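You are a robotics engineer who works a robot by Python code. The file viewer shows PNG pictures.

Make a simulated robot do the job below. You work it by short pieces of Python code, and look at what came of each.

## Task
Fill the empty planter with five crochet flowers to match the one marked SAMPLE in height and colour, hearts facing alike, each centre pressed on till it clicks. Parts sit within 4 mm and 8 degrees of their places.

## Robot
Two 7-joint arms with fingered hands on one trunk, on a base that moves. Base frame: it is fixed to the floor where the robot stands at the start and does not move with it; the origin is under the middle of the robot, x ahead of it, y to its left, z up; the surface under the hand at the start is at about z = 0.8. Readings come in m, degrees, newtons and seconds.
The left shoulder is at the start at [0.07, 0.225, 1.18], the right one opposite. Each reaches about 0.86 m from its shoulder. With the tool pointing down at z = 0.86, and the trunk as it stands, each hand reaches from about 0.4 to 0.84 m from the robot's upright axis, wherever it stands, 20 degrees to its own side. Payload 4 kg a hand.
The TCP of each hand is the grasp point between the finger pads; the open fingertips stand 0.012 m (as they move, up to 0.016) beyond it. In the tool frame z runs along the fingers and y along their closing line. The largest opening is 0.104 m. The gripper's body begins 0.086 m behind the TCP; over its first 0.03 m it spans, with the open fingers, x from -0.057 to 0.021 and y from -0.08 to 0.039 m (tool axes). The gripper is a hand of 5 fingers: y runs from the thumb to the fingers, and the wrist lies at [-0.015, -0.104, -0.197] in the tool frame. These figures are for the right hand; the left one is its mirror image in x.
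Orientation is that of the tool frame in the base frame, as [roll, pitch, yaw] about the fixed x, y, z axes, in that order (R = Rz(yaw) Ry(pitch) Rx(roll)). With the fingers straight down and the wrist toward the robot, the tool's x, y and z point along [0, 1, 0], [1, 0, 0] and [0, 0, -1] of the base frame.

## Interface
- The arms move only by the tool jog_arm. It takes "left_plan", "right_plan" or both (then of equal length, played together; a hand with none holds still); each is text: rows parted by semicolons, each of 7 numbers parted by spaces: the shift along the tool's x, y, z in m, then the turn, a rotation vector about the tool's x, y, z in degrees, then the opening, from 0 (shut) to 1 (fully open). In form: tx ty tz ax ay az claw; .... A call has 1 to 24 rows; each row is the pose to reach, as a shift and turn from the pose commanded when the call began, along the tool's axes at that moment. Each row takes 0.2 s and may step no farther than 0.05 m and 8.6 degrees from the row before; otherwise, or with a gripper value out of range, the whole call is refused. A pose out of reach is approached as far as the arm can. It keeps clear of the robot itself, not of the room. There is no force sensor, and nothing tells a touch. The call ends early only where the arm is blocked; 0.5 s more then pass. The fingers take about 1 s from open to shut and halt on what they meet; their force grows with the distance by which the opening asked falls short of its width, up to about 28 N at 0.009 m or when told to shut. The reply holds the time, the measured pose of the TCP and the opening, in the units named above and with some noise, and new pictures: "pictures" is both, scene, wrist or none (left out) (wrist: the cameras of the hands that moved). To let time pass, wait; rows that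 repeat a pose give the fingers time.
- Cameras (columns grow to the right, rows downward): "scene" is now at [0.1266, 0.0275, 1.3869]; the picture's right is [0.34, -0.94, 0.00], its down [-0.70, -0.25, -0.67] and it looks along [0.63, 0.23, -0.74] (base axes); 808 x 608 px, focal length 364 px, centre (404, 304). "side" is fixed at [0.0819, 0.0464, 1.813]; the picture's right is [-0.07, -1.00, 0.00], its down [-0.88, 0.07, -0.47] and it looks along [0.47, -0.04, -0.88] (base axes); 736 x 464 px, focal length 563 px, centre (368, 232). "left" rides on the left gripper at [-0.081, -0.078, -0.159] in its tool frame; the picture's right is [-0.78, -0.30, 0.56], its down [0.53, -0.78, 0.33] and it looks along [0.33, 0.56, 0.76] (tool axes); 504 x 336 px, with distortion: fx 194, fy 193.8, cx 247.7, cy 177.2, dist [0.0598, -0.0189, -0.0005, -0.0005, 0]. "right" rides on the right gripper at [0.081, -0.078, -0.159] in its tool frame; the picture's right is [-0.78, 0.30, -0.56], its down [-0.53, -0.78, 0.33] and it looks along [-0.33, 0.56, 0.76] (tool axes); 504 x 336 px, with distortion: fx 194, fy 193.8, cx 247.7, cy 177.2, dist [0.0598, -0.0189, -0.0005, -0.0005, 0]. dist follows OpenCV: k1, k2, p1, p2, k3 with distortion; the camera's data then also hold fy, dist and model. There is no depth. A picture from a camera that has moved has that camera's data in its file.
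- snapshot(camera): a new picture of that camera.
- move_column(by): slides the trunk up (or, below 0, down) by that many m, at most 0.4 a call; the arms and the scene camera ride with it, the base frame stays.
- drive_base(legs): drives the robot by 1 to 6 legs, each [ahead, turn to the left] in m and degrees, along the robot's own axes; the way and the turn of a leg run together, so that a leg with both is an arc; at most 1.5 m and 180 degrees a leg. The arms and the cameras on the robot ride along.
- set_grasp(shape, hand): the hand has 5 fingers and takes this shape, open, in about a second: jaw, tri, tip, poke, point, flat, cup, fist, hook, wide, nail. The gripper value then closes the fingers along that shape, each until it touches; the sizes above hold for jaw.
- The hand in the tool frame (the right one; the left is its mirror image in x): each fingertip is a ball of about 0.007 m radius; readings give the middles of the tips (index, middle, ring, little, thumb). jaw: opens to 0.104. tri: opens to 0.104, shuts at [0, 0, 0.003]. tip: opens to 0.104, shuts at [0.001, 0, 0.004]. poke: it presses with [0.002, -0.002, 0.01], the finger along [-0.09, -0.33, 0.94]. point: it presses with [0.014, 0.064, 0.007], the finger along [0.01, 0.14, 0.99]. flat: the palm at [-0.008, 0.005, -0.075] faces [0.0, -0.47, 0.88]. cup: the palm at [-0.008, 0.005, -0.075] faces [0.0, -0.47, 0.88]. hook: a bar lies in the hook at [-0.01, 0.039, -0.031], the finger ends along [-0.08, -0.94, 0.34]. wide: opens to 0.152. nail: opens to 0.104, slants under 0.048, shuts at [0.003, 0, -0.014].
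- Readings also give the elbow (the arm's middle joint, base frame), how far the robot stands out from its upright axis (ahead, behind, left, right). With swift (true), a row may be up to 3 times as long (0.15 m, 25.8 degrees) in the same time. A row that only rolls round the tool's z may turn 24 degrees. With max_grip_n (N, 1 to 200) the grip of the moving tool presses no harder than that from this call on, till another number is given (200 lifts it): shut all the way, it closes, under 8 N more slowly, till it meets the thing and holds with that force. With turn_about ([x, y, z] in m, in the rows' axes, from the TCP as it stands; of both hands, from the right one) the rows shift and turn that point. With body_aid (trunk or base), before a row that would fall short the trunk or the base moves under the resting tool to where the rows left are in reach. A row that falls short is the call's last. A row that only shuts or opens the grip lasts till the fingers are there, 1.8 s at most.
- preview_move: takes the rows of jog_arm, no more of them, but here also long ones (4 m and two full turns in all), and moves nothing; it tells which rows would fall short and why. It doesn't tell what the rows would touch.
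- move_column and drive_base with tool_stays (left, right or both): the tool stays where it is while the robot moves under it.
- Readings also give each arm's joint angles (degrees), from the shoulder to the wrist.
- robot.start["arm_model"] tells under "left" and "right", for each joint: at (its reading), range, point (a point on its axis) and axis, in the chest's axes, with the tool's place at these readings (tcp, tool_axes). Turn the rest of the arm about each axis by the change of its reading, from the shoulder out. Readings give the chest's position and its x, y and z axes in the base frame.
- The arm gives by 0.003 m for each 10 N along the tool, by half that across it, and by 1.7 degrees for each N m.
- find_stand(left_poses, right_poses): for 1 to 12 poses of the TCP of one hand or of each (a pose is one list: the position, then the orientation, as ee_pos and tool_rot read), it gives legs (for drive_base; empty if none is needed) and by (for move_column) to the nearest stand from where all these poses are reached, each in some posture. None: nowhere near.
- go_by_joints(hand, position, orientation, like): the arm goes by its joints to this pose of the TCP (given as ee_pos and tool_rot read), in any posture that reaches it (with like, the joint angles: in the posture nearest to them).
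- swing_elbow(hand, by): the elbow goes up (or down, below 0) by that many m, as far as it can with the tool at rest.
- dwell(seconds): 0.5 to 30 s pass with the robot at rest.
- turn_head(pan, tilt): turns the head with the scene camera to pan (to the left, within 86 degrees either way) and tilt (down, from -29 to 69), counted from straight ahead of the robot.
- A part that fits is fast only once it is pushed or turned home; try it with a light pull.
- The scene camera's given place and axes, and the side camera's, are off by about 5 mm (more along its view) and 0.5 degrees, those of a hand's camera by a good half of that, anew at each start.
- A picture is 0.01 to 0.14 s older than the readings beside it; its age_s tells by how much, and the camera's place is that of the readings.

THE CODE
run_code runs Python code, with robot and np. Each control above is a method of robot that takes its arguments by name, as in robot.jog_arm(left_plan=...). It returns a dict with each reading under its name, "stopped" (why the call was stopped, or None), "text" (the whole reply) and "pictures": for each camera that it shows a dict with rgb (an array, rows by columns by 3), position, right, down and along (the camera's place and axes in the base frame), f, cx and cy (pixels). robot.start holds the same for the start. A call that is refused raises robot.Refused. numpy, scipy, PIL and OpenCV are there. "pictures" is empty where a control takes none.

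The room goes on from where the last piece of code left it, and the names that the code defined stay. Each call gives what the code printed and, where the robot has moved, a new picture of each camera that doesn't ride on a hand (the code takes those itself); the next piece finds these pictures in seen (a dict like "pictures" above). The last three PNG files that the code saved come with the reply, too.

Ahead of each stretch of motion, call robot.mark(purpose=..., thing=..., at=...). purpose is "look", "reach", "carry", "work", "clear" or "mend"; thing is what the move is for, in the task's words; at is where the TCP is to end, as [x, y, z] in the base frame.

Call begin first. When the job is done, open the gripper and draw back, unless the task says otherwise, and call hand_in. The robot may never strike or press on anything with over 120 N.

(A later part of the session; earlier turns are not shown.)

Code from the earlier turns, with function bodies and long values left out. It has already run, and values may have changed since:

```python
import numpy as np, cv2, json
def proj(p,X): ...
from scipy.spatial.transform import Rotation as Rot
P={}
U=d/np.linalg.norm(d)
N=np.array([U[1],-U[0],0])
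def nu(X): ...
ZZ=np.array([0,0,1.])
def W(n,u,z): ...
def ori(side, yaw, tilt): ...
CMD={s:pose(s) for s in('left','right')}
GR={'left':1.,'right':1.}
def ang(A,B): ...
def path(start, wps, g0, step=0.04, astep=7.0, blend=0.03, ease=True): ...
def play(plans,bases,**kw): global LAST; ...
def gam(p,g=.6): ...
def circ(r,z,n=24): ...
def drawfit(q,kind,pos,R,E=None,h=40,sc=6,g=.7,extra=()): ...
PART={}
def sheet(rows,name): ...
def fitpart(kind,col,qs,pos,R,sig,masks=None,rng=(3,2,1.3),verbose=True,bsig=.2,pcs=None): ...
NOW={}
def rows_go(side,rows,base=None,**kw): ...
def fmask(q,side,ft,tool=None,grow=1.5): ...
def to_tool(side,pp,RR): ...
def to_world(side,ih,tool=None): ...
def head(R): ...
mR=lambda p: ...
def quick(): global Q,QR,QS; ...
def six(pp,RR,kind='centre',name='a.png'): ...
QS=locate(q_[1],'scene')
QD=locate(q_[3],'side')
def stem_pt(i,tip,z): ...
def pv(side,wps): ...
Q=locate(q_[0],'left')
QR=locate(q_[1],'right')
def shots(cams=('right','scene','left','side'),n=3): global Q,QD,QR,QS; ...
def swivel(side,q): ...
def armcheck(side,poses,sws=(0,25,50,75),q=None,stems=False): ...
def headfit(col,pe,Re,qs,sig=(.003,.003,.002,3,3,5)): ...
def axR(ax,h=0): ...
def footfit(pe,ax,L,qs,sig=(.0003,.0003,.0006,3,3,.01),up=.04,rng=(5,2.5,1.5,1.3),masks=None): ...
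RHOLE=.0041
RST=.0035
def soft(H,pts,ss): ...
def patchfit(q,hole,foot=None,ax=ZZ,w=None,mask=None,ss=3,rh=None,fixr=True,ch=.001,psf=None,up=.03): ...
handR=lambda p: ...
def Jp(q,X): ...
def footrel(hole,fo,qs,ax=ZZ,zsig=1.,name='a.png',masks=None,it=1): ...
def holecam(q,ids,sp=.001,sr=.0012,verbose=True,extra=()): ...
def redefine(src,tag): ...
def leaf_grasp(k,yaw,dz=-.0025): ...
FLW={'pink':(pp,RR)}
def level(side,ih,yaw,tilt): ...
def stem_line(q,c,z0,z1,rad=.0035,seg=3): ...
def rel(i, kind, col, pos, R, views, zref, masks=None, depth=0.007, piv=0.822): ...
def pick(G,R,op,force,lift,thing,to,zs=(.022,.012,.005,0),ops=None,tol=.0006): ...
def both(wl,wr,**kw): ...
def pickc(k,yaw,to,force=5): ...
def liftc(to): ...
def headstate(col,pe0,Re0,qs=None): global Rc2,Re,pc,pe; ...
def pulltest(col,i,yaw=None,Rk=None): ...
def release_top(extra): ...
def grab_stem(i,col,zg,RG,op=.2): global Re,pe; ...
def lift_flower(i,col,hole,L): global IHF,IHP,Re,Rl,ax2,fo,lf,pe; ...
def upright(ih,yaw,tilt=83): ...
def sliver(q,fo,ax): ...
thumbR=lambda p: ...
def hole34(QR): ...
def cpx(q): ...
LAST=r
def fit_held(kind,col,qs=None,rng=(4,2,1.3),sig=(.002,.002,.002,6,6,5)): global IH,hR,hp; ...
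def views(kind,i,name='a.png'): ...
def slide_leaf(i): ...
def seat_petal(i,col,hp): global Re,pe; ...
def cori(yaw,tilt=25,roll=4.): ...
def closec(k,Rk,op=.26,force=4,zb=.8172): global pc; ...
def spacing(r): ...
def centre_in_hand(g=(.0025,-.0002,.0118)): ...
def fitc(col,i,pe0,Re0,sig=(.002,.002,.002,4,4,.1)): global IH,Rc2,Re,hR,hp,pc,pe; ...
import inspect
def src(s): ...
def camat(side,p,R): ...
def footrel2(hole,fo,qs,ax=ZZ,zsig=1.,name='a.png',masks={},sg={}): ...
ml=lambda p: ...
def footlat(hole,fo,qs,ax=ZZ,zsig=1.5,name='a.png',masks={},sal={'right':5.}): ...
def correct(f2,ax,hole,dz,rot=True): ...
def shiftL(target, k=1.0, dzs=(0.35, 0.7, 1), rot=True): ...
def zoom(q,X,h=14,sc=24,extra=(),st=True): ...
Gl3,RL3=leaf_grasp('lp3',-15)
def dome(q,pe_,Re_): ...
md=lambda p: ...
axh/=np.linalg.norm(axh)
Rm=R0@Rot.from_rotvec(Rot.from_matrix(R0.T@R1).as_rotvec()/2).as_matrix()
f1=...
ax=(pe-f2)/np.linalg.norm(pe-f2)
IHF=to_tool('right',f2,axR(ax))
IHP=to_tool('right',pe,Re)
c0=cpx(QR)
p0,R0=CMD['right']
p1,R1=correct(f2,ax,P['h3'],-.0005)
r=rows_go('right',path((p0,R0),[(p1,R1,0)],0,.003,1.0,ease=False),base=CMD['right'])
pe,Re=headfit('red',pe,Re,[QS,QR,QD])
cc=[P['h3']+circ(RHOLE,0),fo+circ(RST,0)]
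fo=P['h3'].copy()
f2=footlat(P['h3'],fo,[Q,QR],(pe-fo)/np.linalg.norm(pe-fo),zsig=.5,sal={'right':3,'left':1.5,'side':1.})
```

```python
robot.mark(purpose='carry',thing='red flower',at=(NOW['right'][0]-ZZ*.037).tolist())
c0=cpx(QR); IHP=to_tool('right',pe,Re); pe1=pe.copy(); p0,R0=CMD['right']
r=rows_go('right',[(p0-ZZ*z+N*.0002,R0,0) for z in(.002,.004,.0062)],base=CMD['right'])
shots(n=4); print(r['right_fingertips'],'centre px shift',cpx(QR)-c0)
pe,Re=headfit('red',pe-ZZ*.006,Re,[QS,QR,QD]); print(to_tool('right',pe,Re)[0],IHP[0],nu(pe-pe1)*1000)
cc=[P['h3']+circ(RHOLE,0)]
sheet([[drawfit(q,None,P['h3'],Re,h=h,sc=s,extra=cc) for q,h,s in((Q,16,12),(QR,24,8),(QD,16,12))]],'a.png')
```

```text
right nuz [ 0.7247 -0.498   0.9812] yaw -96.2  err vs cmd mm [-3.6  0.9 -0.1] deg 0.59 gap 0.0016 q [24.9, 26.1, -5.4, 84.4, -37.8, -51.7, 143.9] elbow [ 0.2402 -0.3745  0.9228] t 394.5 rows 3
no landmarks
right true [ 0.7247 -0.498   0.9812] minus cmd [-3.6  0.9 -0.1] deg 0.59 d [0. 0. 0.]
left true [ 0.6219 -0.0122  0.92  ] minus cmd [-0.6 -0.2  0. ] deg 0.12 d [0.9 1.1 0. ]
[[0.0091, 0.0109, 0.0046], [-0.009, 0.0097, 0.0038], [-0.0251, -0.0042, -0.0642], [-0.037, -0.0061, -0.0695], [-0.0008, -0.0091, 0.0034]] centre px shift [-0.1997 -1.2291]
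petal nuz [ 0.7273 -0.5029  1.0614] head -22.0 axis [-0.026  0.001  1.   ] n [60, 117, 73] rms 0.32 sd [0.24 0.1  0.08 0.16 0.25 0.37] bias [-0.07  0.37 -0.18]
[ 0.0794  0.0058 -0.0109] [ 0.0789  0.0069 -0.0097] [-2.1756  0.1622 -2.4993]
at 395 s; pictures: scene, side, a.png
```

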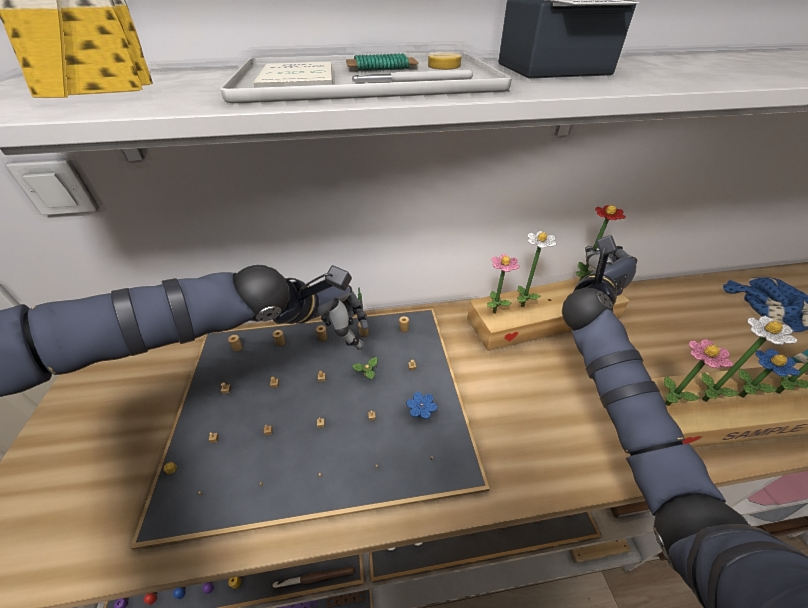

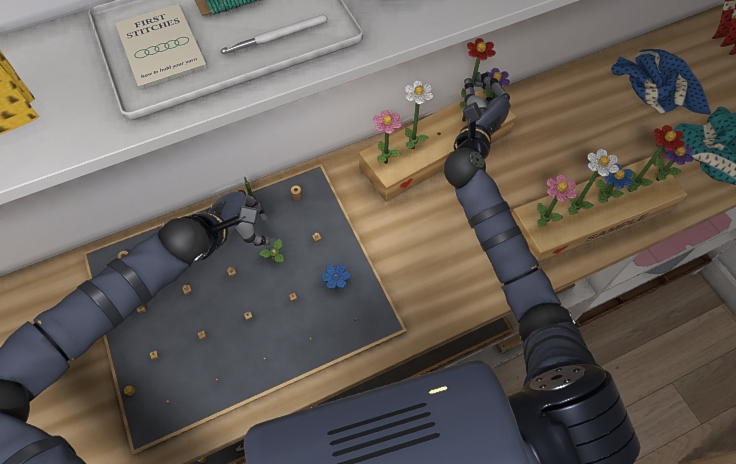

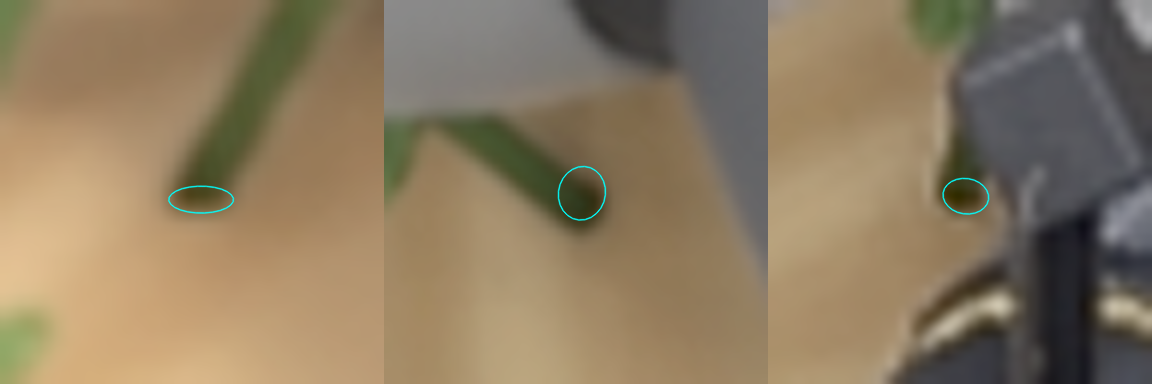

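```python
shots(n=12); fo=P['h3'].copy(); ax=(pe-fo)/np.linalg.norm(pe-fo)
hd=proj(QD,P['h3']); md=lambda p:p[:,0]>hd[0]+2.3
f2=footlat(P['h3'],fo,[Q,QR,QD],ax,zsig=.2,masks={'side':md},sal={'right':1.,'left':1.5,'side':1.5})
print(Jp(QR,fo),Jp(Q,fo),Jp(QD,fo))
sheet([zoom(Q,fo,h=10,sc=24,extra=[fo+circ(RHOLE,0)])+zoom(QR,fo,h=10,sc=24,extra=[fo+circ(RHOLE,0)])[:1]],'b.png')
```

```text
no landmarks
right true [ 0.7247 -0.498   0.9812] minus cmd [-3.6  0.9 -0.1] deg 0.59 d [0. 0. 0.]
left true [ 0.6219 -0.0122  0.92  ] minus cmd [-0.6 -0.2  0. ] deg 0.12 d [0.9 1.1 0. ]
left [-0.16 -0.73  0.4  -1.73] e 4.2 lateral dir [-0.94 -0.35] mm -0.01 along px 1.15
right [-0.29  1.6   1.27  2.81] e 5.4 lateral dir [-0.57 -0.82] mm -0.02 along px -1.97
side [ 0.53  0.5  -0.65  0.17] e 6.6 lateral dir [-0.63 -0.78] mm -2.65 along px 0.07
foot - hole mm [-0.42  1.5   0.  ] sd [0.46 0.44 0.2 ] res [-0.4 -1.1 -3.9  1.   5.4 -0.4  0. ]
[[-0.7164 -0.0152 -0.4225]
 [ 0.0269  0.8136 -0.3228]] [[-0.5465 -0.3617  0.3271]
 [-0.15    0.227  -0.5879]] [[-0.2263 -0.403   0.0665]
 [-0.3274  0.1522 -0.2997]]
at 395 s; pictures: a.png, b.png
```

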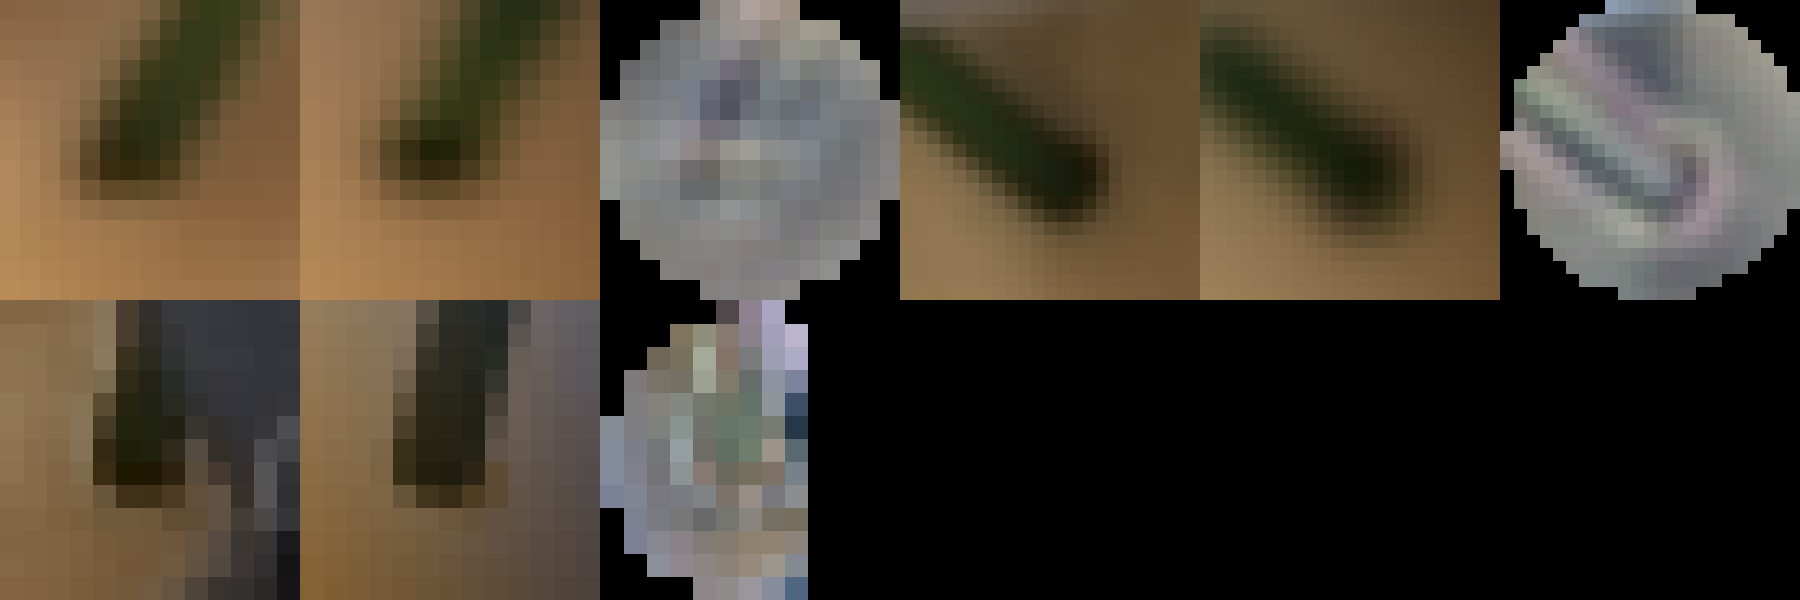

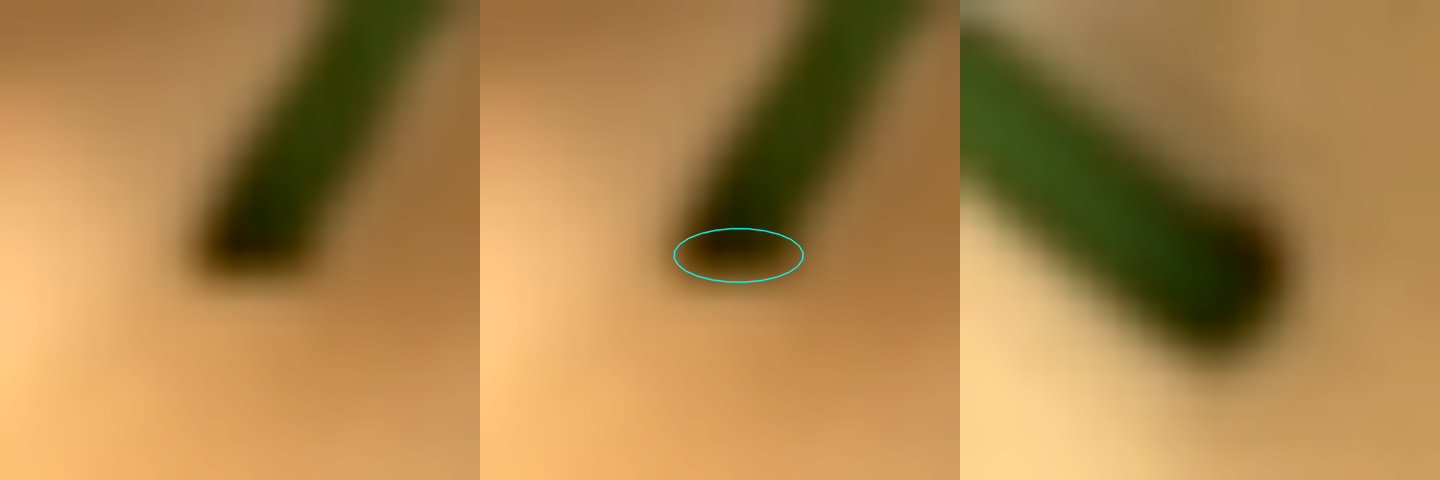

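```python
def pinned(q,ref):
    x,im,e=patchfit(q,ref); q2=dict(q); q2['cx']=q['cx']+x[0]; q2['cy']=q['cy']+x[1]
    print(q['cam'],'ref off',x[:2].round(2),round(e,1),(proj(q2,ref)-proj(q,ref)).round(2)); return q2
def latfit(q,hole,fo,ax,mask=None,up=.03,w=None):
    x,im,e=patchfit(q,hole,fo,ax,mask=mask,hsig=.02,w=w,up=up); J=Jp(q,fo); a=proj(q,fo+ax*.01)-proj(q,fo); a/=np.linalg.norm(a); l=np.array([-a[1],a[0]]); g=(l@J)[:2]
    print(q['cam'],x[:4].round(2),'e %.1f'%e,'dir',(g/np.linalg.norm(g)).round(2),'mm %.2f'%(l@x[2:4]/np.linalg.norm(g))); return g/np.linalg.norm(g),l@x[2:4]/np.linalg.norm(g),im
Qp=pinned(Q,P['h2']); QDp=pinned(QD,P['h2'])
a1=latfit(Qp,P['h3'],fo,ax); a2=latfit(QDp,P['h3'],fo,ax,mask=lambda p:(p[:,0]>hd[0]+2.3)|((p[:,1]<hd[1]-3.5)&(p[:,0]>hd[0]+.5)))
print(np.linalg.solve(np.array([a1[0],a2[0]]),[a1[1],a2[1]]))
for k,c in(('h1','white'),('h0','pink')):
    axx=FLW[c][0]-P[k]; axx/=np.linalg.norm(axx); latfit(Qp,P[k],P[k],axx,w=4); latfit(QDp,P[k],P[k],axx,w=4)
sheet([[a1[2],a2[2]]],'a.png')
```

```text
left ref off [0.35 0.2 ] 7.7 [0.35 0.2 ]
side ref off [-0.09 -0.05] 3.8 [-0.09 -0.05]
left [ 0.   -0.01 -1.46  0.54] e 6.1 dir [-0.94 -0.35] mm -1.72
side [ 0.    0.   -0.61  0.29] e 6.1 dir [-0.64 -0.77] mm -1.14
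[ 1.8614 -0.0604]
left [-0.    0.   -0.91  0.32] e 6.6 dir [-0.91 -0.41] mm -1.07
side [ 0.02 -0.01 -0.84 -0.81] e 9.2 dir [-0.52 -0.85] mm -1.93
left [ 0.01 -0.02 -0.5   0.09] e 5.2 dir [-0.88 -0.47] mm -0.65
side [ 0.1   0.1   1.4  -2.45] e 11.4 dir [-0.46 -0.89] mm 2.73
at 395 s; pictures: a.png
```

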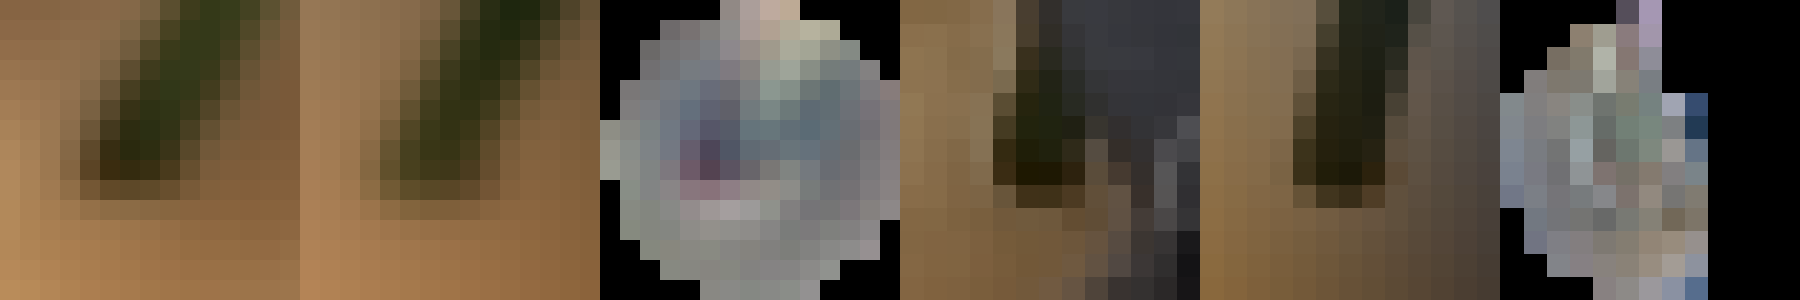

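```python
robot.mark(purpose='mend',thing='red flower',at=(NOW['right'][0]+ZZ*.002).tolist())
Qr,QRr,QDr=Q,QR,QD
p0,R0=CMD['right']; d=-N*.0004-U*.001
r=rows_go('right',[(p0+ZZ*.0042,R0,0),(p0+ZZ*.0045+d,R0,0)],base=CMD['right'])
shots(n=12); print(r['right_fingertips'],'centre px shift',cpx(QR)-c0)
pe,Re=headfit('red',pe+ZZ*.001,Re,[QS,QR,QD]); print(nu(pe-pe1)*1000,'foot z',(pe[2]-1.0613)*1000)
def sh(q,d): q2=dict(q); q2['cx']=q['cx']+d[0]; q2['cy']=q['cy']+d[1]; return q2
def lat3(k='h3',z0=1.0613,dl=(-.5,.35),ds=(-.16,.04)):
    fo=P[k]+ZZ*max(pe[2]-z0,0); ax=(pe-fo)/np.linalg.norm(pe-fo); hd=proj(QD,P[k])
    a1=latfit(sh(Q,dl),P[k],fo,ax); a2=latfit(sh(QD,ds),P[k],fo,ax,mask=lambda p:(p[:,0]>hd[0]+2.3)|((p[:,1]<hd[1]-3.5)&(p[:,0]>hd[0]+.5)))
    x,im,e=patchfit(QR,P[k],fo,ax,mask=handR); print('right',x[:4].round(2),np.linalg.solve(Jp(QR,fo)[:,:2],x[2:4]-x[:2]).round(2))
    print('left+side',np.linalg.solve(np.array([a1[0],a2[0]]),[a1[1],a2[1]]).round(2))
    sheet([[a1[2],a2[2]],[zoom(q,P[k],h=10,sc=18)[0] for q in(QRr,QR,QDr,QD)]],'a.png')
lat3()
```

```text
right nuz [ 0.7243 -0.4992  0.9834] yaw -96.3  err vs cmd mm [-3.6  0.8 -2.4] deg 0.64 gap 0.0009 q [25.1, 27.0, -6.2, 84.7, -36.9, -52.5, 144.1] elbow [ 0.2399 -0.3788  0.925 ] t 395.3 rows 2
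no landmarks
right true [ 0.7243 -0.4992  0.9834] minus cmd [-3.6  0.8 -2.4] deg 0.64 d [0. 0. 0.]
left true [ 0.6224 -0.0127  0.9201] minus cmd [-0.1 -0.7  0.1] deg 0.06 d [0.6 0.5 0.1]
[[0.0081, 0.0087, 0.0044], [-0.009, 0.0097, 0.0038], [-0.0251, -0.0042, -0.0642], [-0.037, -0.0061, -0.0695], [-0.0014, -0.0091, 0.0036]] centre px shift [0.56   1.6277]
petal nuz [ 0.7248 -0.501   1.0625] head -24.6 axis [-0.055  0.032  0.998] n [64, 121, 74] rms 0.34 sd [0.24 0.1  0.08 0.16 0.25 0.35] bias [-0.08  0.38 -0.13]
[-4.6911  2.0582 -1.4289] foot z 1.179192781774363
left [ 0.03 -0.01 -0.99 -0.95] e 5.3 dir [-0.94 -0.34] mm -2.26
side [-0.01 -0.    0.64 -1.99] e 5.4 dir [-0.64 -0.77] mm 0.36
right [ 0.85  2.06 -1.68 -1.37] [ 3.62 -4.32]
left+side [ 3.7  -3.53]
at 395 s; pictures: scene, side, a.png
```

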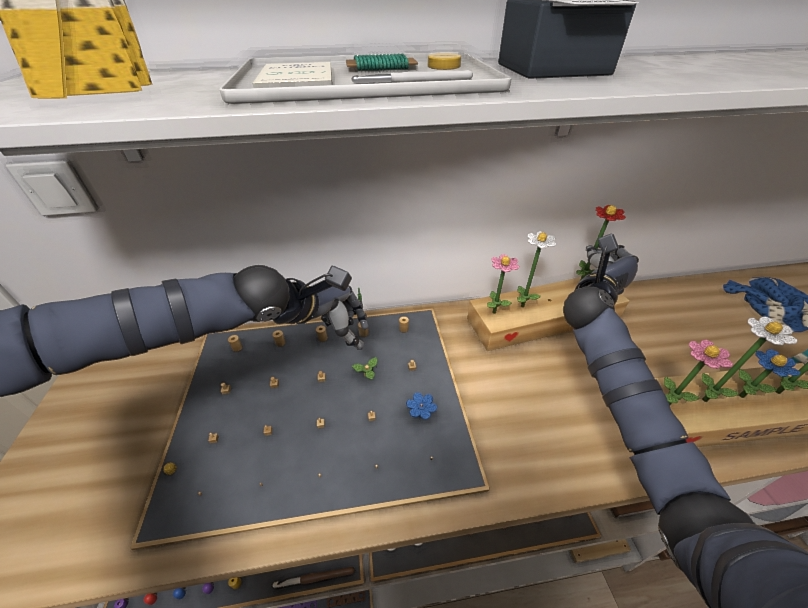

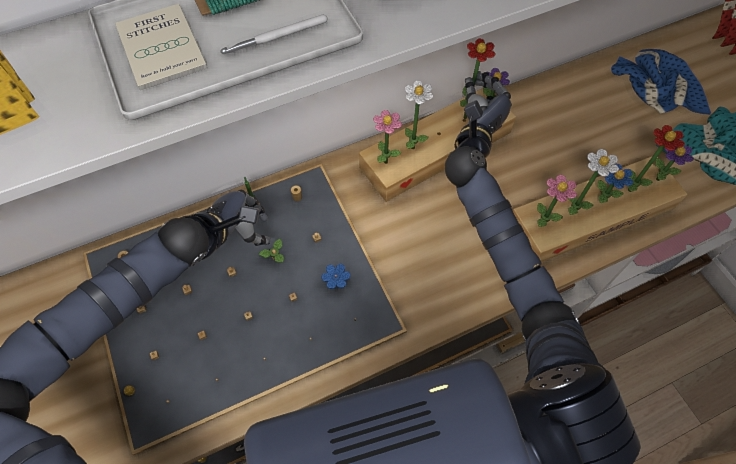

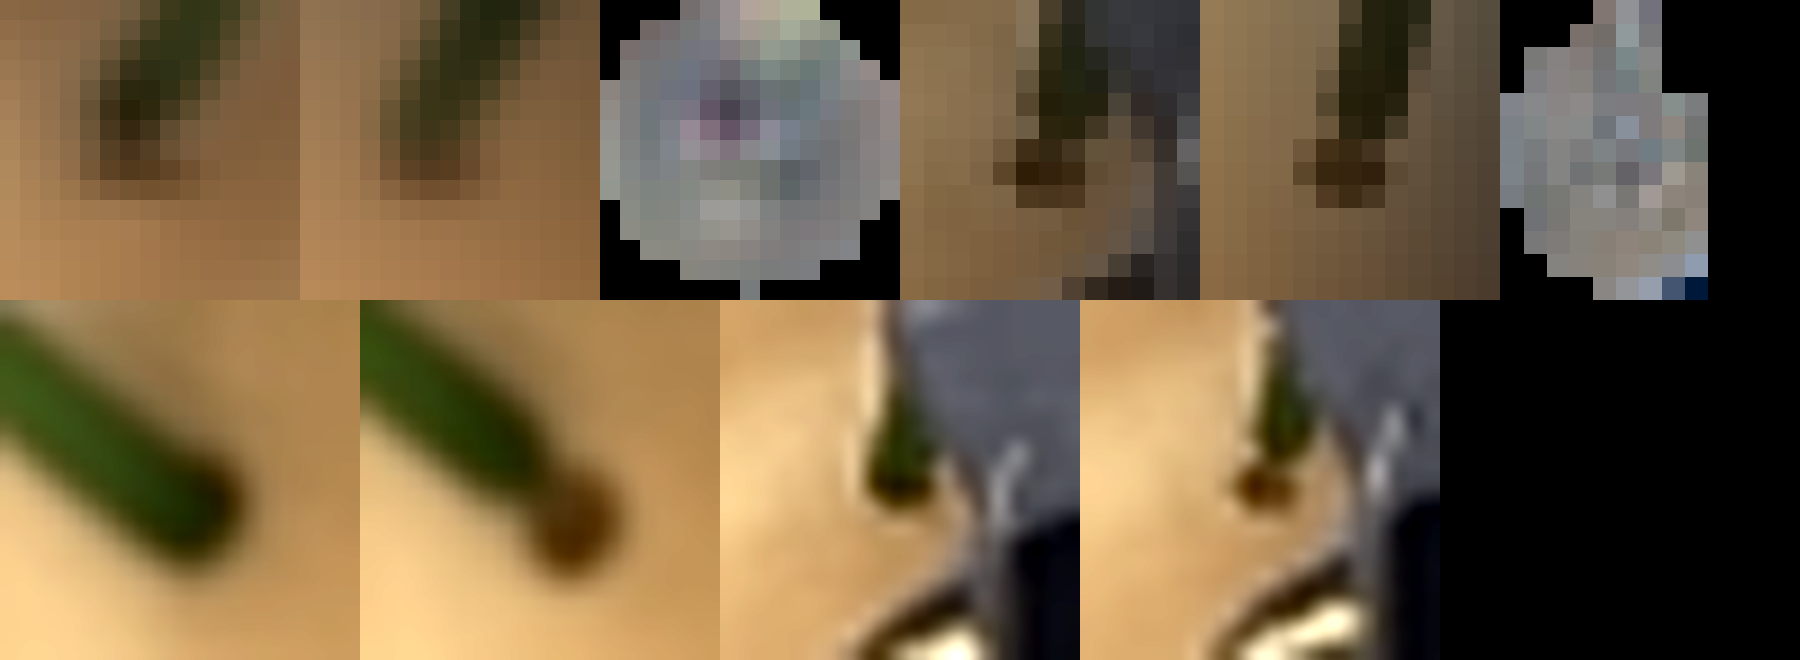

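```python
f2=P['h3']+N*.00365-U*.0037+ZZ*.0012; ax=(pe-f2)/np.linalg.norm(pe-f2)
IHF=to_tool('right',f2,axR(ax)); IHP=to_tool('right',pe,Re); c0=cpx(QR); pe1=pe.copy(); QRr,QDr=QR,QD
p0,R0=CMD['right']; p1,R1=correct(f2,ax,P['h3'],.0008); print(nu(p1-p0)*1000,ang(R0,R1))
r=rows_go('right',path((p0,R0),[(p1,R1,0)],0,.003,.9,ease=False),base=CMD['right'])
shots(n=12); print(r['right_fingertips'],'centre px shift',cpx(QR)-c0)
pe,Re=to_world('right',IHP); pe,Re=headfit('red',pe,Re,[QS,QR,QD]); print('petal-hole',nu(pe-P['h3'])*1000,'foot z',(pe[2]-1.0613)*1000)
lat3()
```

```text
[0.6239 1.0355 1.0924] 2.345029619384671
right nuz [ 0.7249 -0.4988  0.9849] yaw -96.2  err vs cmd mm [-3.7  0.1 -2. ] deg 0.48 gap 0.0009 q [25.9, 27.2, -6.2, 85.4, -33.3, -54.6, 140.7] elbow [ 0.2422 -0.3796  0.9274] t 396.1 rows 3
no landmarks
right true [ 0.7249 -0.4988  0.9849] minus cmd [-3.7  0.1 -2. ] deg 0.48 d [0. 0. 0.]
left true [ 0.6223 -0.0126  0.9198] minus cmd [-0.2 -0.6 -0.2] deg 0.09 d [0.6 0.6 0.1]
[[0.0081, 0.0087, 0.0044], [-0.009, 0.0097, 0.0038], [-0.0251, -0.0042, -0.0642], [-0.037, -0.0061, -0.0695], [-0.0014, -0.0091, 0.0036]] centre px shift [0.119  0.0577]
petal nuz [ 0.7271 -0.501   1.0642] head -25.0 axis [-0.031  0.015  0.999] n [64, 124, 73] rms 0.36 sd [0.26 0.11 0.09 0.16 0.24 0.37] bias [-0.07  0.13 -0.15]
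petal-hole [ -1.084    0.6833 204.9231] foot z 2.88094890840096
left [ 0.14 -0.03 -1.03  2.06] e 6.2 dir [-0.94 -0.35] mm 0.17
side [ 0.01 -0.   -0.1   0.2 ] e 16.4 dir [-0.63 -0.78] mm -0.11
right [0.21 0.52 1.1  0.93] [-1.26  0.54]
left+side [-0.34  0.41]
at 396 s; pictures: scene, side, a.png
```

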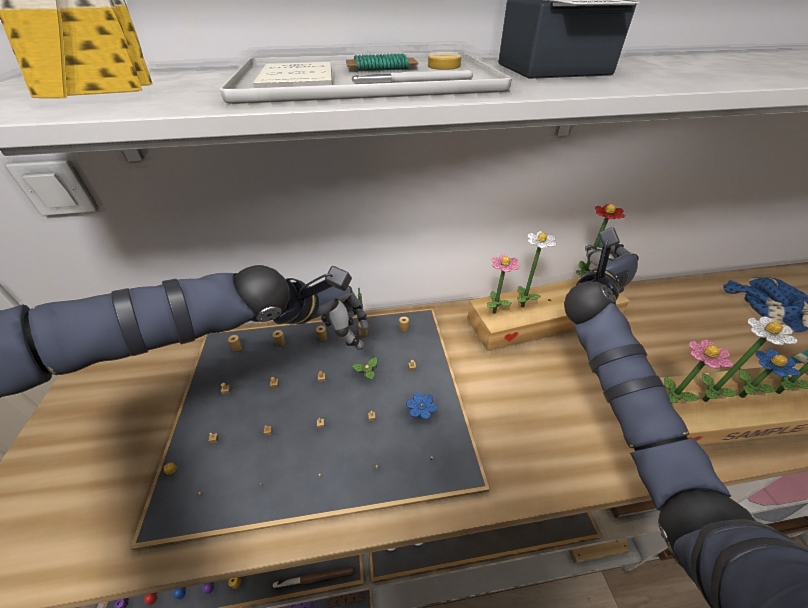

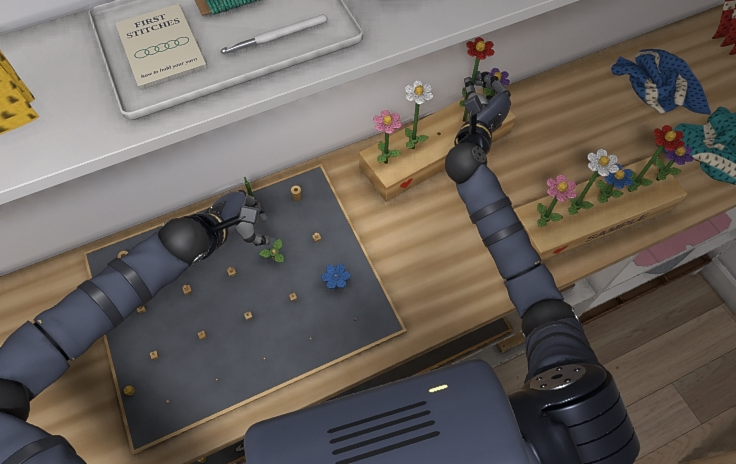

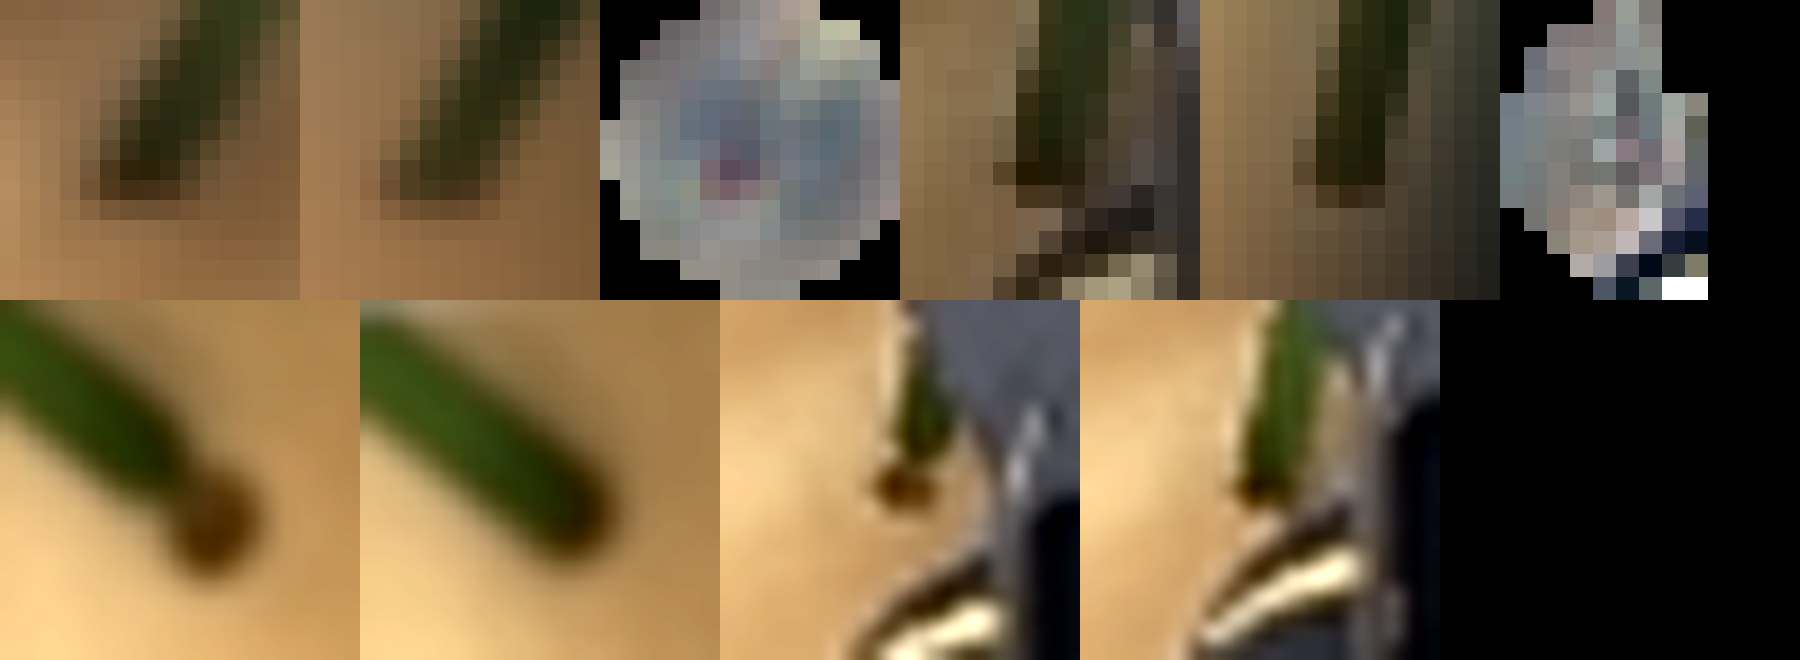

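```python
import linecache
def redefine(name,new,*reps):
    s=inspect.getsource(globals()[name]).replace('def %s('%name,'def %s('%new)
    for a,b in reps: assert a in s,a; s=s.replace(a,b)
    exec(s,globals())
redefine('patchfit','patchfit_f',('x[2:4]/3,','x[2:4]/.02,'))
fprev=P['h3']+ZZ*.00118; x,im0,e=patchfit(QRr,P['h3'],f2,(pe1-f2)/np.linalg.norm(pe1-f2),mask=handR); fpx=proj(QRr,f2)+x[2:4]; print('prev',x[:4].round(2),np.linalg.solve(Jp(QRr,f2)[:,:2],x[2:4]-x[:2]).round(2)+[3.65,-3.7])
fo=P['h3']+ZZ*.0029; ax=(pe-fo)/np.linalg.norm(pe-fo); q=sh(QR,fpx-proj(QR,fo))
x,im,e=patchfit_f(q,P['h3'],fo,ax,mask=handR); print(x.round(2),e,'foot - hole',np.linalg.solve(Jp(q,fo)[:,:2],-x[:2]).round(2))
sheet([[im0],[im]],'a.png')
```

```text
prev [0.86 2.08 0.95 1.6 ] [ 3.54 -4.3 ]
[-0.89 -0.44  0.01 -0.02 -0.01  0.48  1.4  -0.6 ] 4.172730580509108 foot - hole [-1.26  0.57]
at 396 s; pictures: a.png
```

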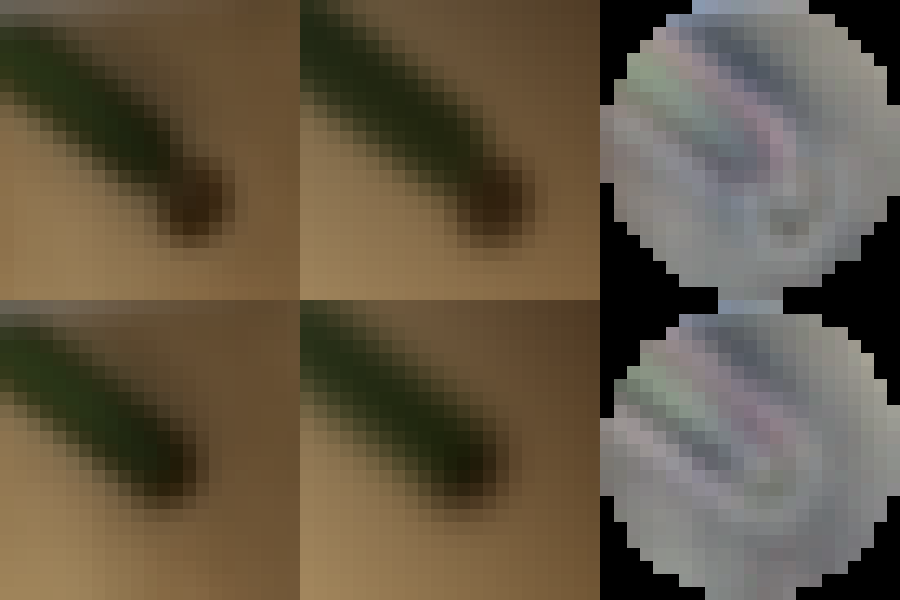

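```python
robot.mark(purpose='carry',thing='red flower',at=(NOW['right'][0]-ZZ*.037).tolist())
c0=cpx(QR); IHP=to_tool('right',pe,Re); pe1=pe.copy(); p0,R0=CMD['right']; d=N*.0004-U*.0003; QRr,QDr=QR,QD
r=rows_go('right',[(p0-ZZ*z+d,R0,0) for z in(.0015,.003,.0045,.006)],base=CMD['right'])
shots(n=6); print(r['right_fingertips'],'centre px shift',cpx(QR)-c0)
pe,Re=headfit('red',pe-ZZ*.005,Re,[QS,QR,QD]); print(nu(pe-pe1)*1000,'foot z',(pe[2]-1.0613)*1000)
lat3()
```

```text
right nuz [ 0.7267 -0.4976  0.9788] yaw -96.2  err vs cmd mm [-2.2  1.6 -2.1] deg 0.42 gap 0.0008 q [25.7, 27.0, -6.2, 84.6, -34.0, -53.9, 141.3] elbow [ 0.2417 -0.3796  0.9288] t 397.1 rows 4
no landmarks
right true [ 0.7267 -0.4976  0.9788] minus cmd [-2.2  1.6 -2.1] deg 0.42 d [0. 0. 0.]
left true [ 0.6223 -0.0127  0.9198] minus cmd [-0.2 -0.7 -0.2] deg 0.08 d [0.7 0.6 0.1]
[[0.0095, 0.0105, 0.0039], [-0.009, 0.0097, 0.0038], [-0.0251, -0.0042, -0.0642], [-0.037, -0.0061, -0.0695], [-0.0004, -0.0098, 0.004]] centre px shift [ 0.104  -0.7369]
petal nuz [ 0.7298 -0.5021  1.0581] head -24.7 axis [-0.019  0.018  1.   ] n [60, 120, 74] rms 0.57 sd [0.28 0.13 0.1  0.18 0.27 0.43] bias [-0.15  0.34 -0.16]
[ 2.6757 -1.1678 -6.0952] foot z -3.214294700248921
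left [ 0.26 -0.52  0.9  -1.58] e 4.6 dir [-0.94 -0.35] mm 0.06
side [ 0.01  0.    0.06 -0.25] e 9.3 dir [-0.63 -0.78] mm 0.02
right [-0.38  1.91 -0.1   1.97] [-0.39  0.09]
left+side [-0.07  0.03]
at 397 s; pictures: scene, side, a.png
```

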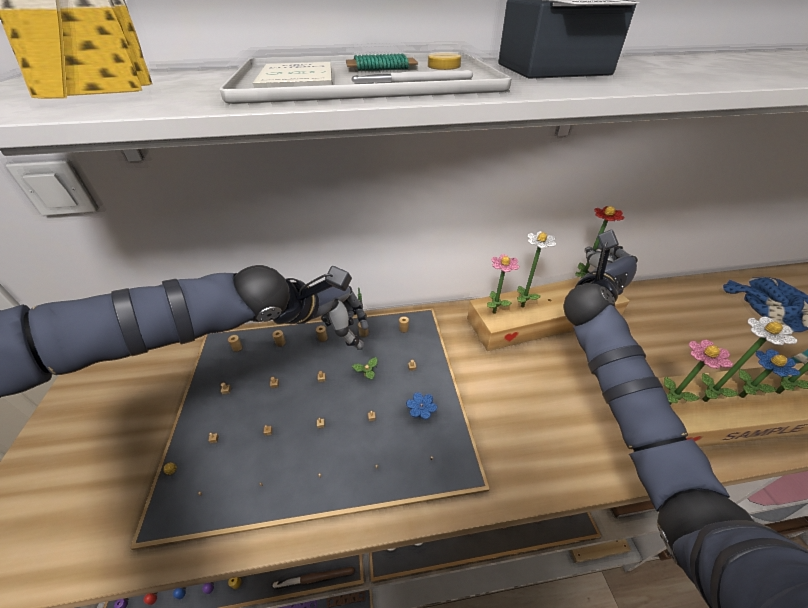

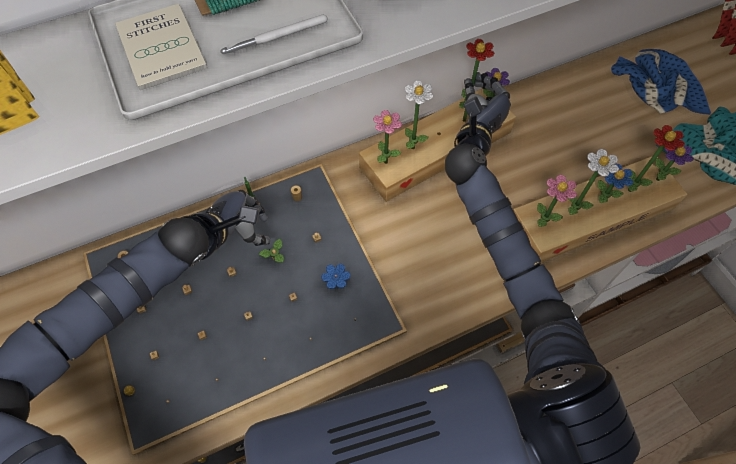

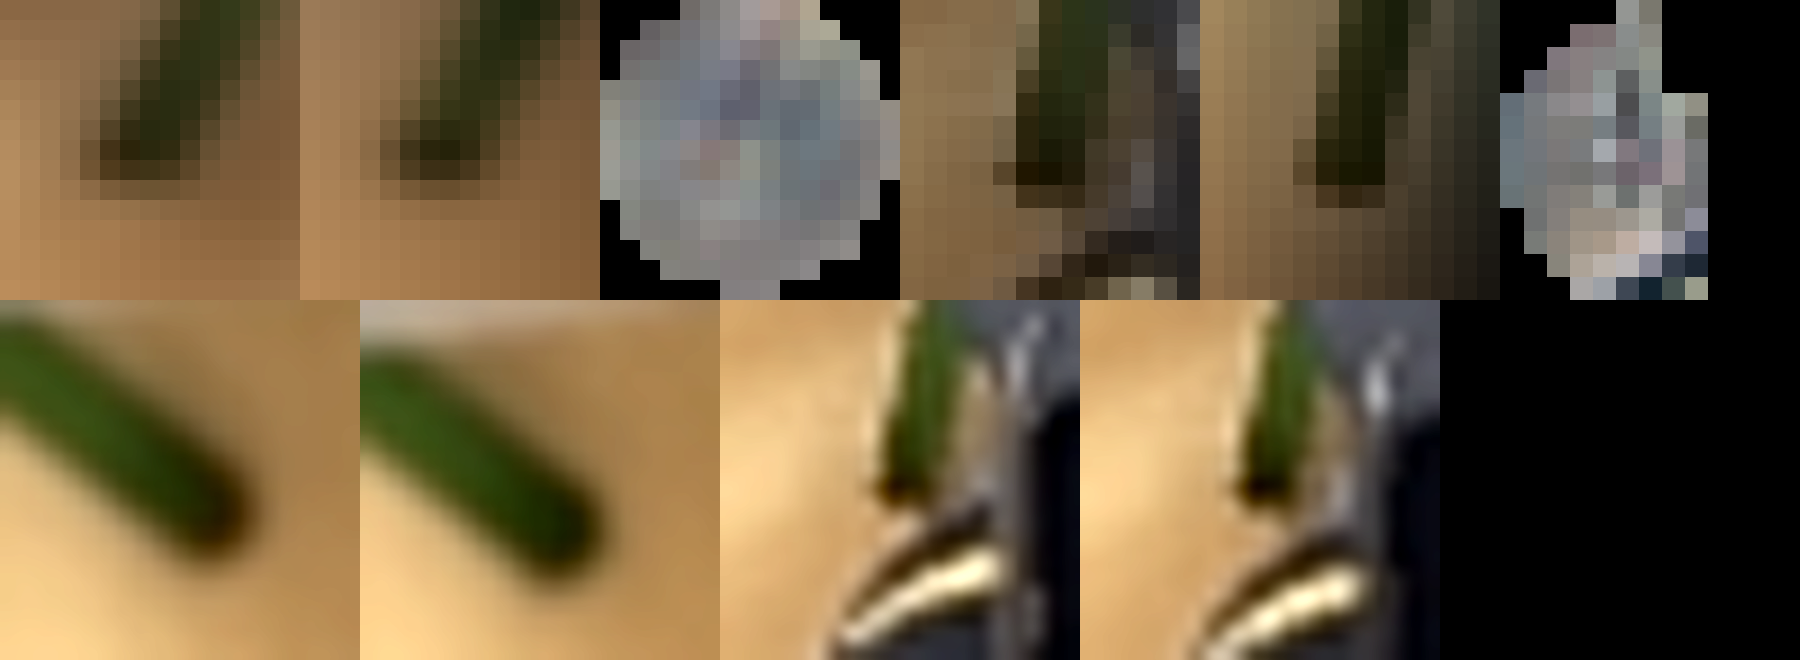

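```python
c0=cpx(QR); pe1=pe.copy(); p0,R0=CMD['right']; d=-N*.0006
r=rows_go('right',[(p0+d*k-ZZ*.0335*k,R0,0) for k in(.12,.35,.6,.82,.94,1)],base=CMD['right'])
shots(n=4); print(r['right_fingertips'],'centre px shift',cpx(QR)-c0)
pe,Re=headfit('red',pe-ZZ*.031,Re,[QS,QR,QD]); print(nu(pe-pe1)*1000)
sheet([[cv2.resize(gam(QR,.7)['rgb'][110:320,130:360],None,fx=3,fy=3,interpolation=cv2.INTER_CUBIC),drawfit(QD,None,P['h3']+ZZ*.09,None,h=45,sc=7)]],'a.png')
```

```text
right nuz [ 0.7242 -0.4988  0.947 ] yaw -96.3  err vs cmd mm [-4.2  0.4 -0.4] deg 0.54 gap 0.0004 q [23.9, 25.3, -5.8, 81.3, -38.5, -50.3, 145.7] elbow [ 0.2345 -0.3718  0.9168] t 398.5 rows 6
no landmarks
right true [ 0.7242 -0.4988  0.947 ] minus cmd [-4.2  0.4 -0.4] deg 0.54 d [0. 0. 0.]
left true [ 0.6223 -0.0126  0.9199] minus cmd [-0.2 -0.6 -0.1] deg 0.07 d [0.7 0.5 0.2]
[[0.0095, 0.0105, 0.0039], [-0.009, 0.0097, 0.0038], [-0.0251, -0.0042, -0.0642], [-0.037, -0.0061, -0.0695], [-0.0004, -0.0098, 0.004]] centre px shift [-0.4773 -0.525 ]
petal nuz [ 0.7275 -0.5027  1.0265] head -24.2 axis [-0.027  0.006  1.   ] n [62, 118, 69] rms 0.27 sd [0.25 0.1  0.09 0.16 0.25 0.37] bias [-0.05  0.38 -0.12]
[ -2.2667  -0.5417 -31.592 ]
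at 399 s; pictures: scene, side, a.png
```

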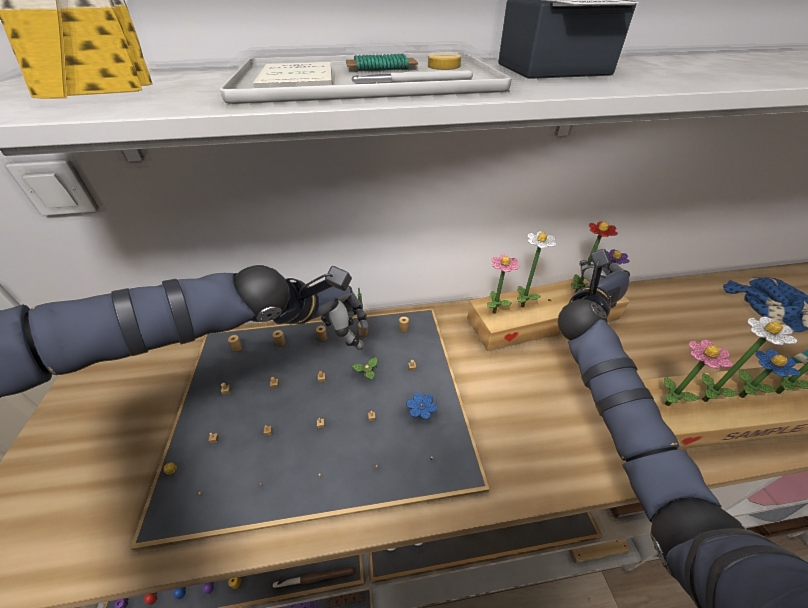

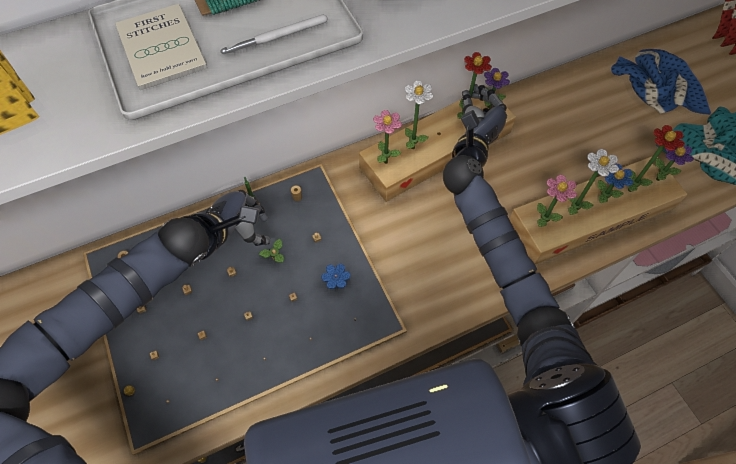

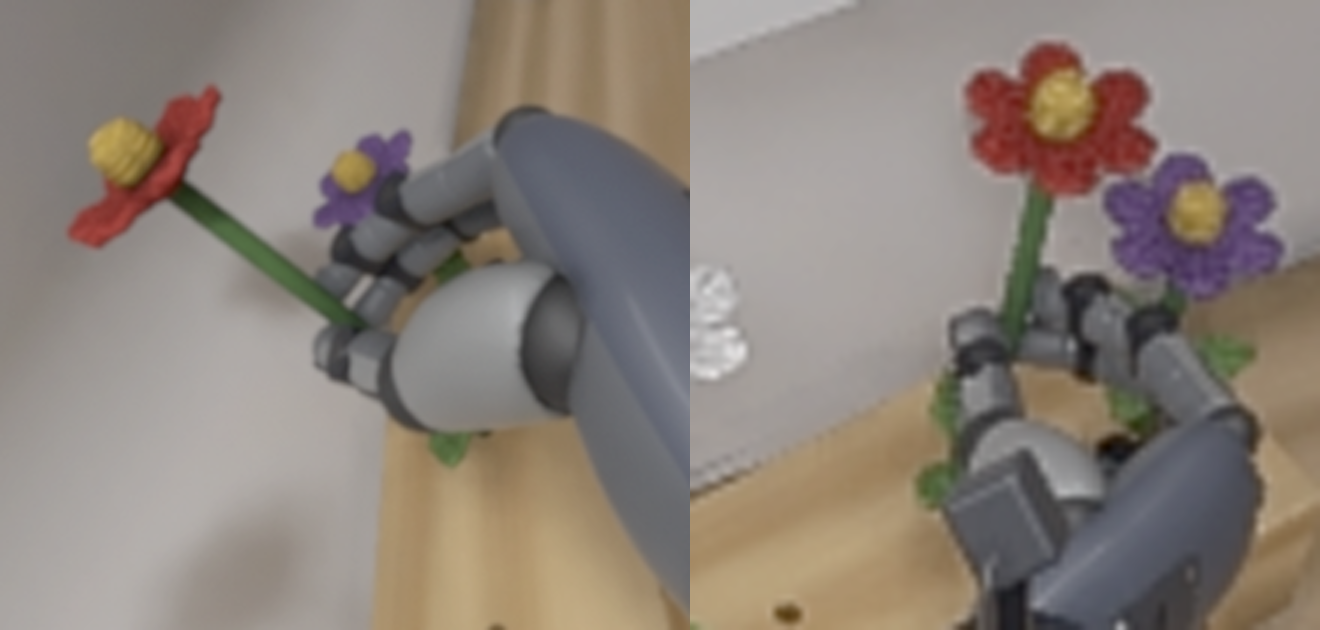

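```python
p0,R0=CMD['right']; WAIT=(W(.604,-.255,.975),ori('right',-36,78))
robot.mark(purpose='clear',thing='red flower',at=WAIT[0].tolist())
r=rows_go('right',[(p0+ZZ*.001,R0,.17),(p0-R0[:,2]*.012,R0,.17),(p0-R0[:,2]*.035,R0,.17)],base=CMD['right'],max_grip_n=3)
p1=CMD['right'][0]
wr=[(p1-R0[:,2]*.04,R0,.17),(W(.612,-.43,.968),ori('right',-80,80),.2),(WAIT[0],WAIT[1],.25)]
armcheck('right',[(w[0],w[1]) for w in wr]+[(W(.608,-.35,.97),ori('right',-60,79))],sws=(20,45,65))
rr=path((p1,R0),wr,.17,.032,6.,.035)
rl=path(NOW['left'],[(Gl3+ZZ*.028,RL3,.32)],GR['left'],.015,4.)
robot.mark(purpose='reach',thing='leaves',at=Gl3.tolist())
r=play({'left':rl,'right':rr},{'left':NOW['left'],'right':CMD['right']})
shots(n=3); print('swivel',swivel('right',np.array(LAST['right_joint angles'])))
FLW['red']=headfit('red',pe,Re,[QS,QD]); a=headfit('purple',*FLW['purple'],[QS,QD])
ft=np.array(LAST['left_fingertips'])
lp,lR,E=fitpart('leaf','green',[Q],*PART['lp3'],[.002,.002,.0003,2,2,5],masks=[fmask(Q,'left',ft),None]); print(nu(PART['lp3'][0]),head(PART['lp3'][1]))
sheet([[Q['rgb'],QR['rgb']],[drawfit(Q,'leaf',lp,lR,h=45,sc=6)]],'a.png')
```

```text
right nuz [ 0.6915 -0.4949  0.9527] yaw -96.3  err vs cmd mm [-2.9  0.8 -2.3] deg 0.47 gap 0.0166 q [17.7, 27.1, -4.2, 90.6, -35.8, -54.0, 143.8] elbow [ 0.2057 -0.3816  0.9107] t 399.6 rows 3
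[ 0.6555 -0.4916  0.9637] sw20 q2 20 q7 132 bench 0.079 sample 0.067 | sw45 q2 38 q7 151 bench 0.097 sample 0.055 | sw65 q2 52 q7 167 bench 0.111 sample 0.041
[ 0.612 -0.43   0.968] sw20 q2 17 q7 117 bench 0.094 sample 0.075 | sw45 q2 38 q7 146 bench 0.107 sample 0.075 | sw65 q2 54 q7 165 bench 0.107 sample 0.073
[ 0.604 -0.255  0.975] sw20 q2 18 q7 58 bench 0.098 sample 0.084 | sw45 q2 38 q7 87 bench 0.121 sample 0.084 | sw65 q2 54 q7 128 bench 0.121 sample 0.078
[ 0.608 -0.35   0.97 ] sw20 q2 17 q7 88 bench 0.102 sample 0.083 | sw45 q2 37 q7 127 bench 0.113 sample 0.083 | sw65 q2 54 q7 156 bench 0.113 sample 0.083
left nuz [ 0.6216 -0.0067  0.8538] yaw -15.1  err vs cmd mm [-0.9 -0.7  1. ] deg 0.24 gap 0.0338 q [77.6, 30.2, -100.4, 89.0, 57.0, -33.1, 69.6] elbow [0.3873 0.3677 1.1186] t 402.5 rows 13
right nuz [ 0.6015 -0.2541  0.9723] yaw -36.4  err vs cmd mm [-2.5  0.9 -2.7] deg 0.50 gap 0.0245 q [4.8, 56.1, -21.0, 115.5, -0.4, -20.0, 137.5] elbow [ 0.13   -0.5006  0.9975] t 402.5 rows 13
right true [ 0.603  -0.2548  0.9728] minus cmd [-1.   0.2 -2.2] deg 0.53 d [-0.1 -1.4  0.8]
left true [ 0.6219 -0.0061  0.8529] minus cmd [-0.6 -0.1  0.1] deg 0.25 d [-0.5  0.5  0.8]
swivel 67.52696369784749
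petal nuz [ 0.7246 -0.5001  1.0269] head -25.3 axis [-0.037  0.018  0.999] n [63, 71] rms 0.21 sd [0.52 0.23 0.4  0.55 0.6  0.59] bias [-0.04 -0.18]
petal nuz [ 0.7382 -0.569   0.9469] head -83.4 axis [-0.01   0.007  1.   ] n [55, 58] rms 0.21 sd [0.66 0.3  0.54 0.64 0.69 0.73] bias [-0.02 -0.05]
leaf nuz [ 0.6197 -0.0171  0.8255] head 74.9 axis [-0.01   0.008  1.   ] n [110] rms 0.14 sd [0.15 0.1  0.3  1.02 0.9  0.27] bias [-0.29]
[ 0.6195 -0.0171  0.8255] 75.14398010621285
at 403 s; pictures: scene, side, a.png
```

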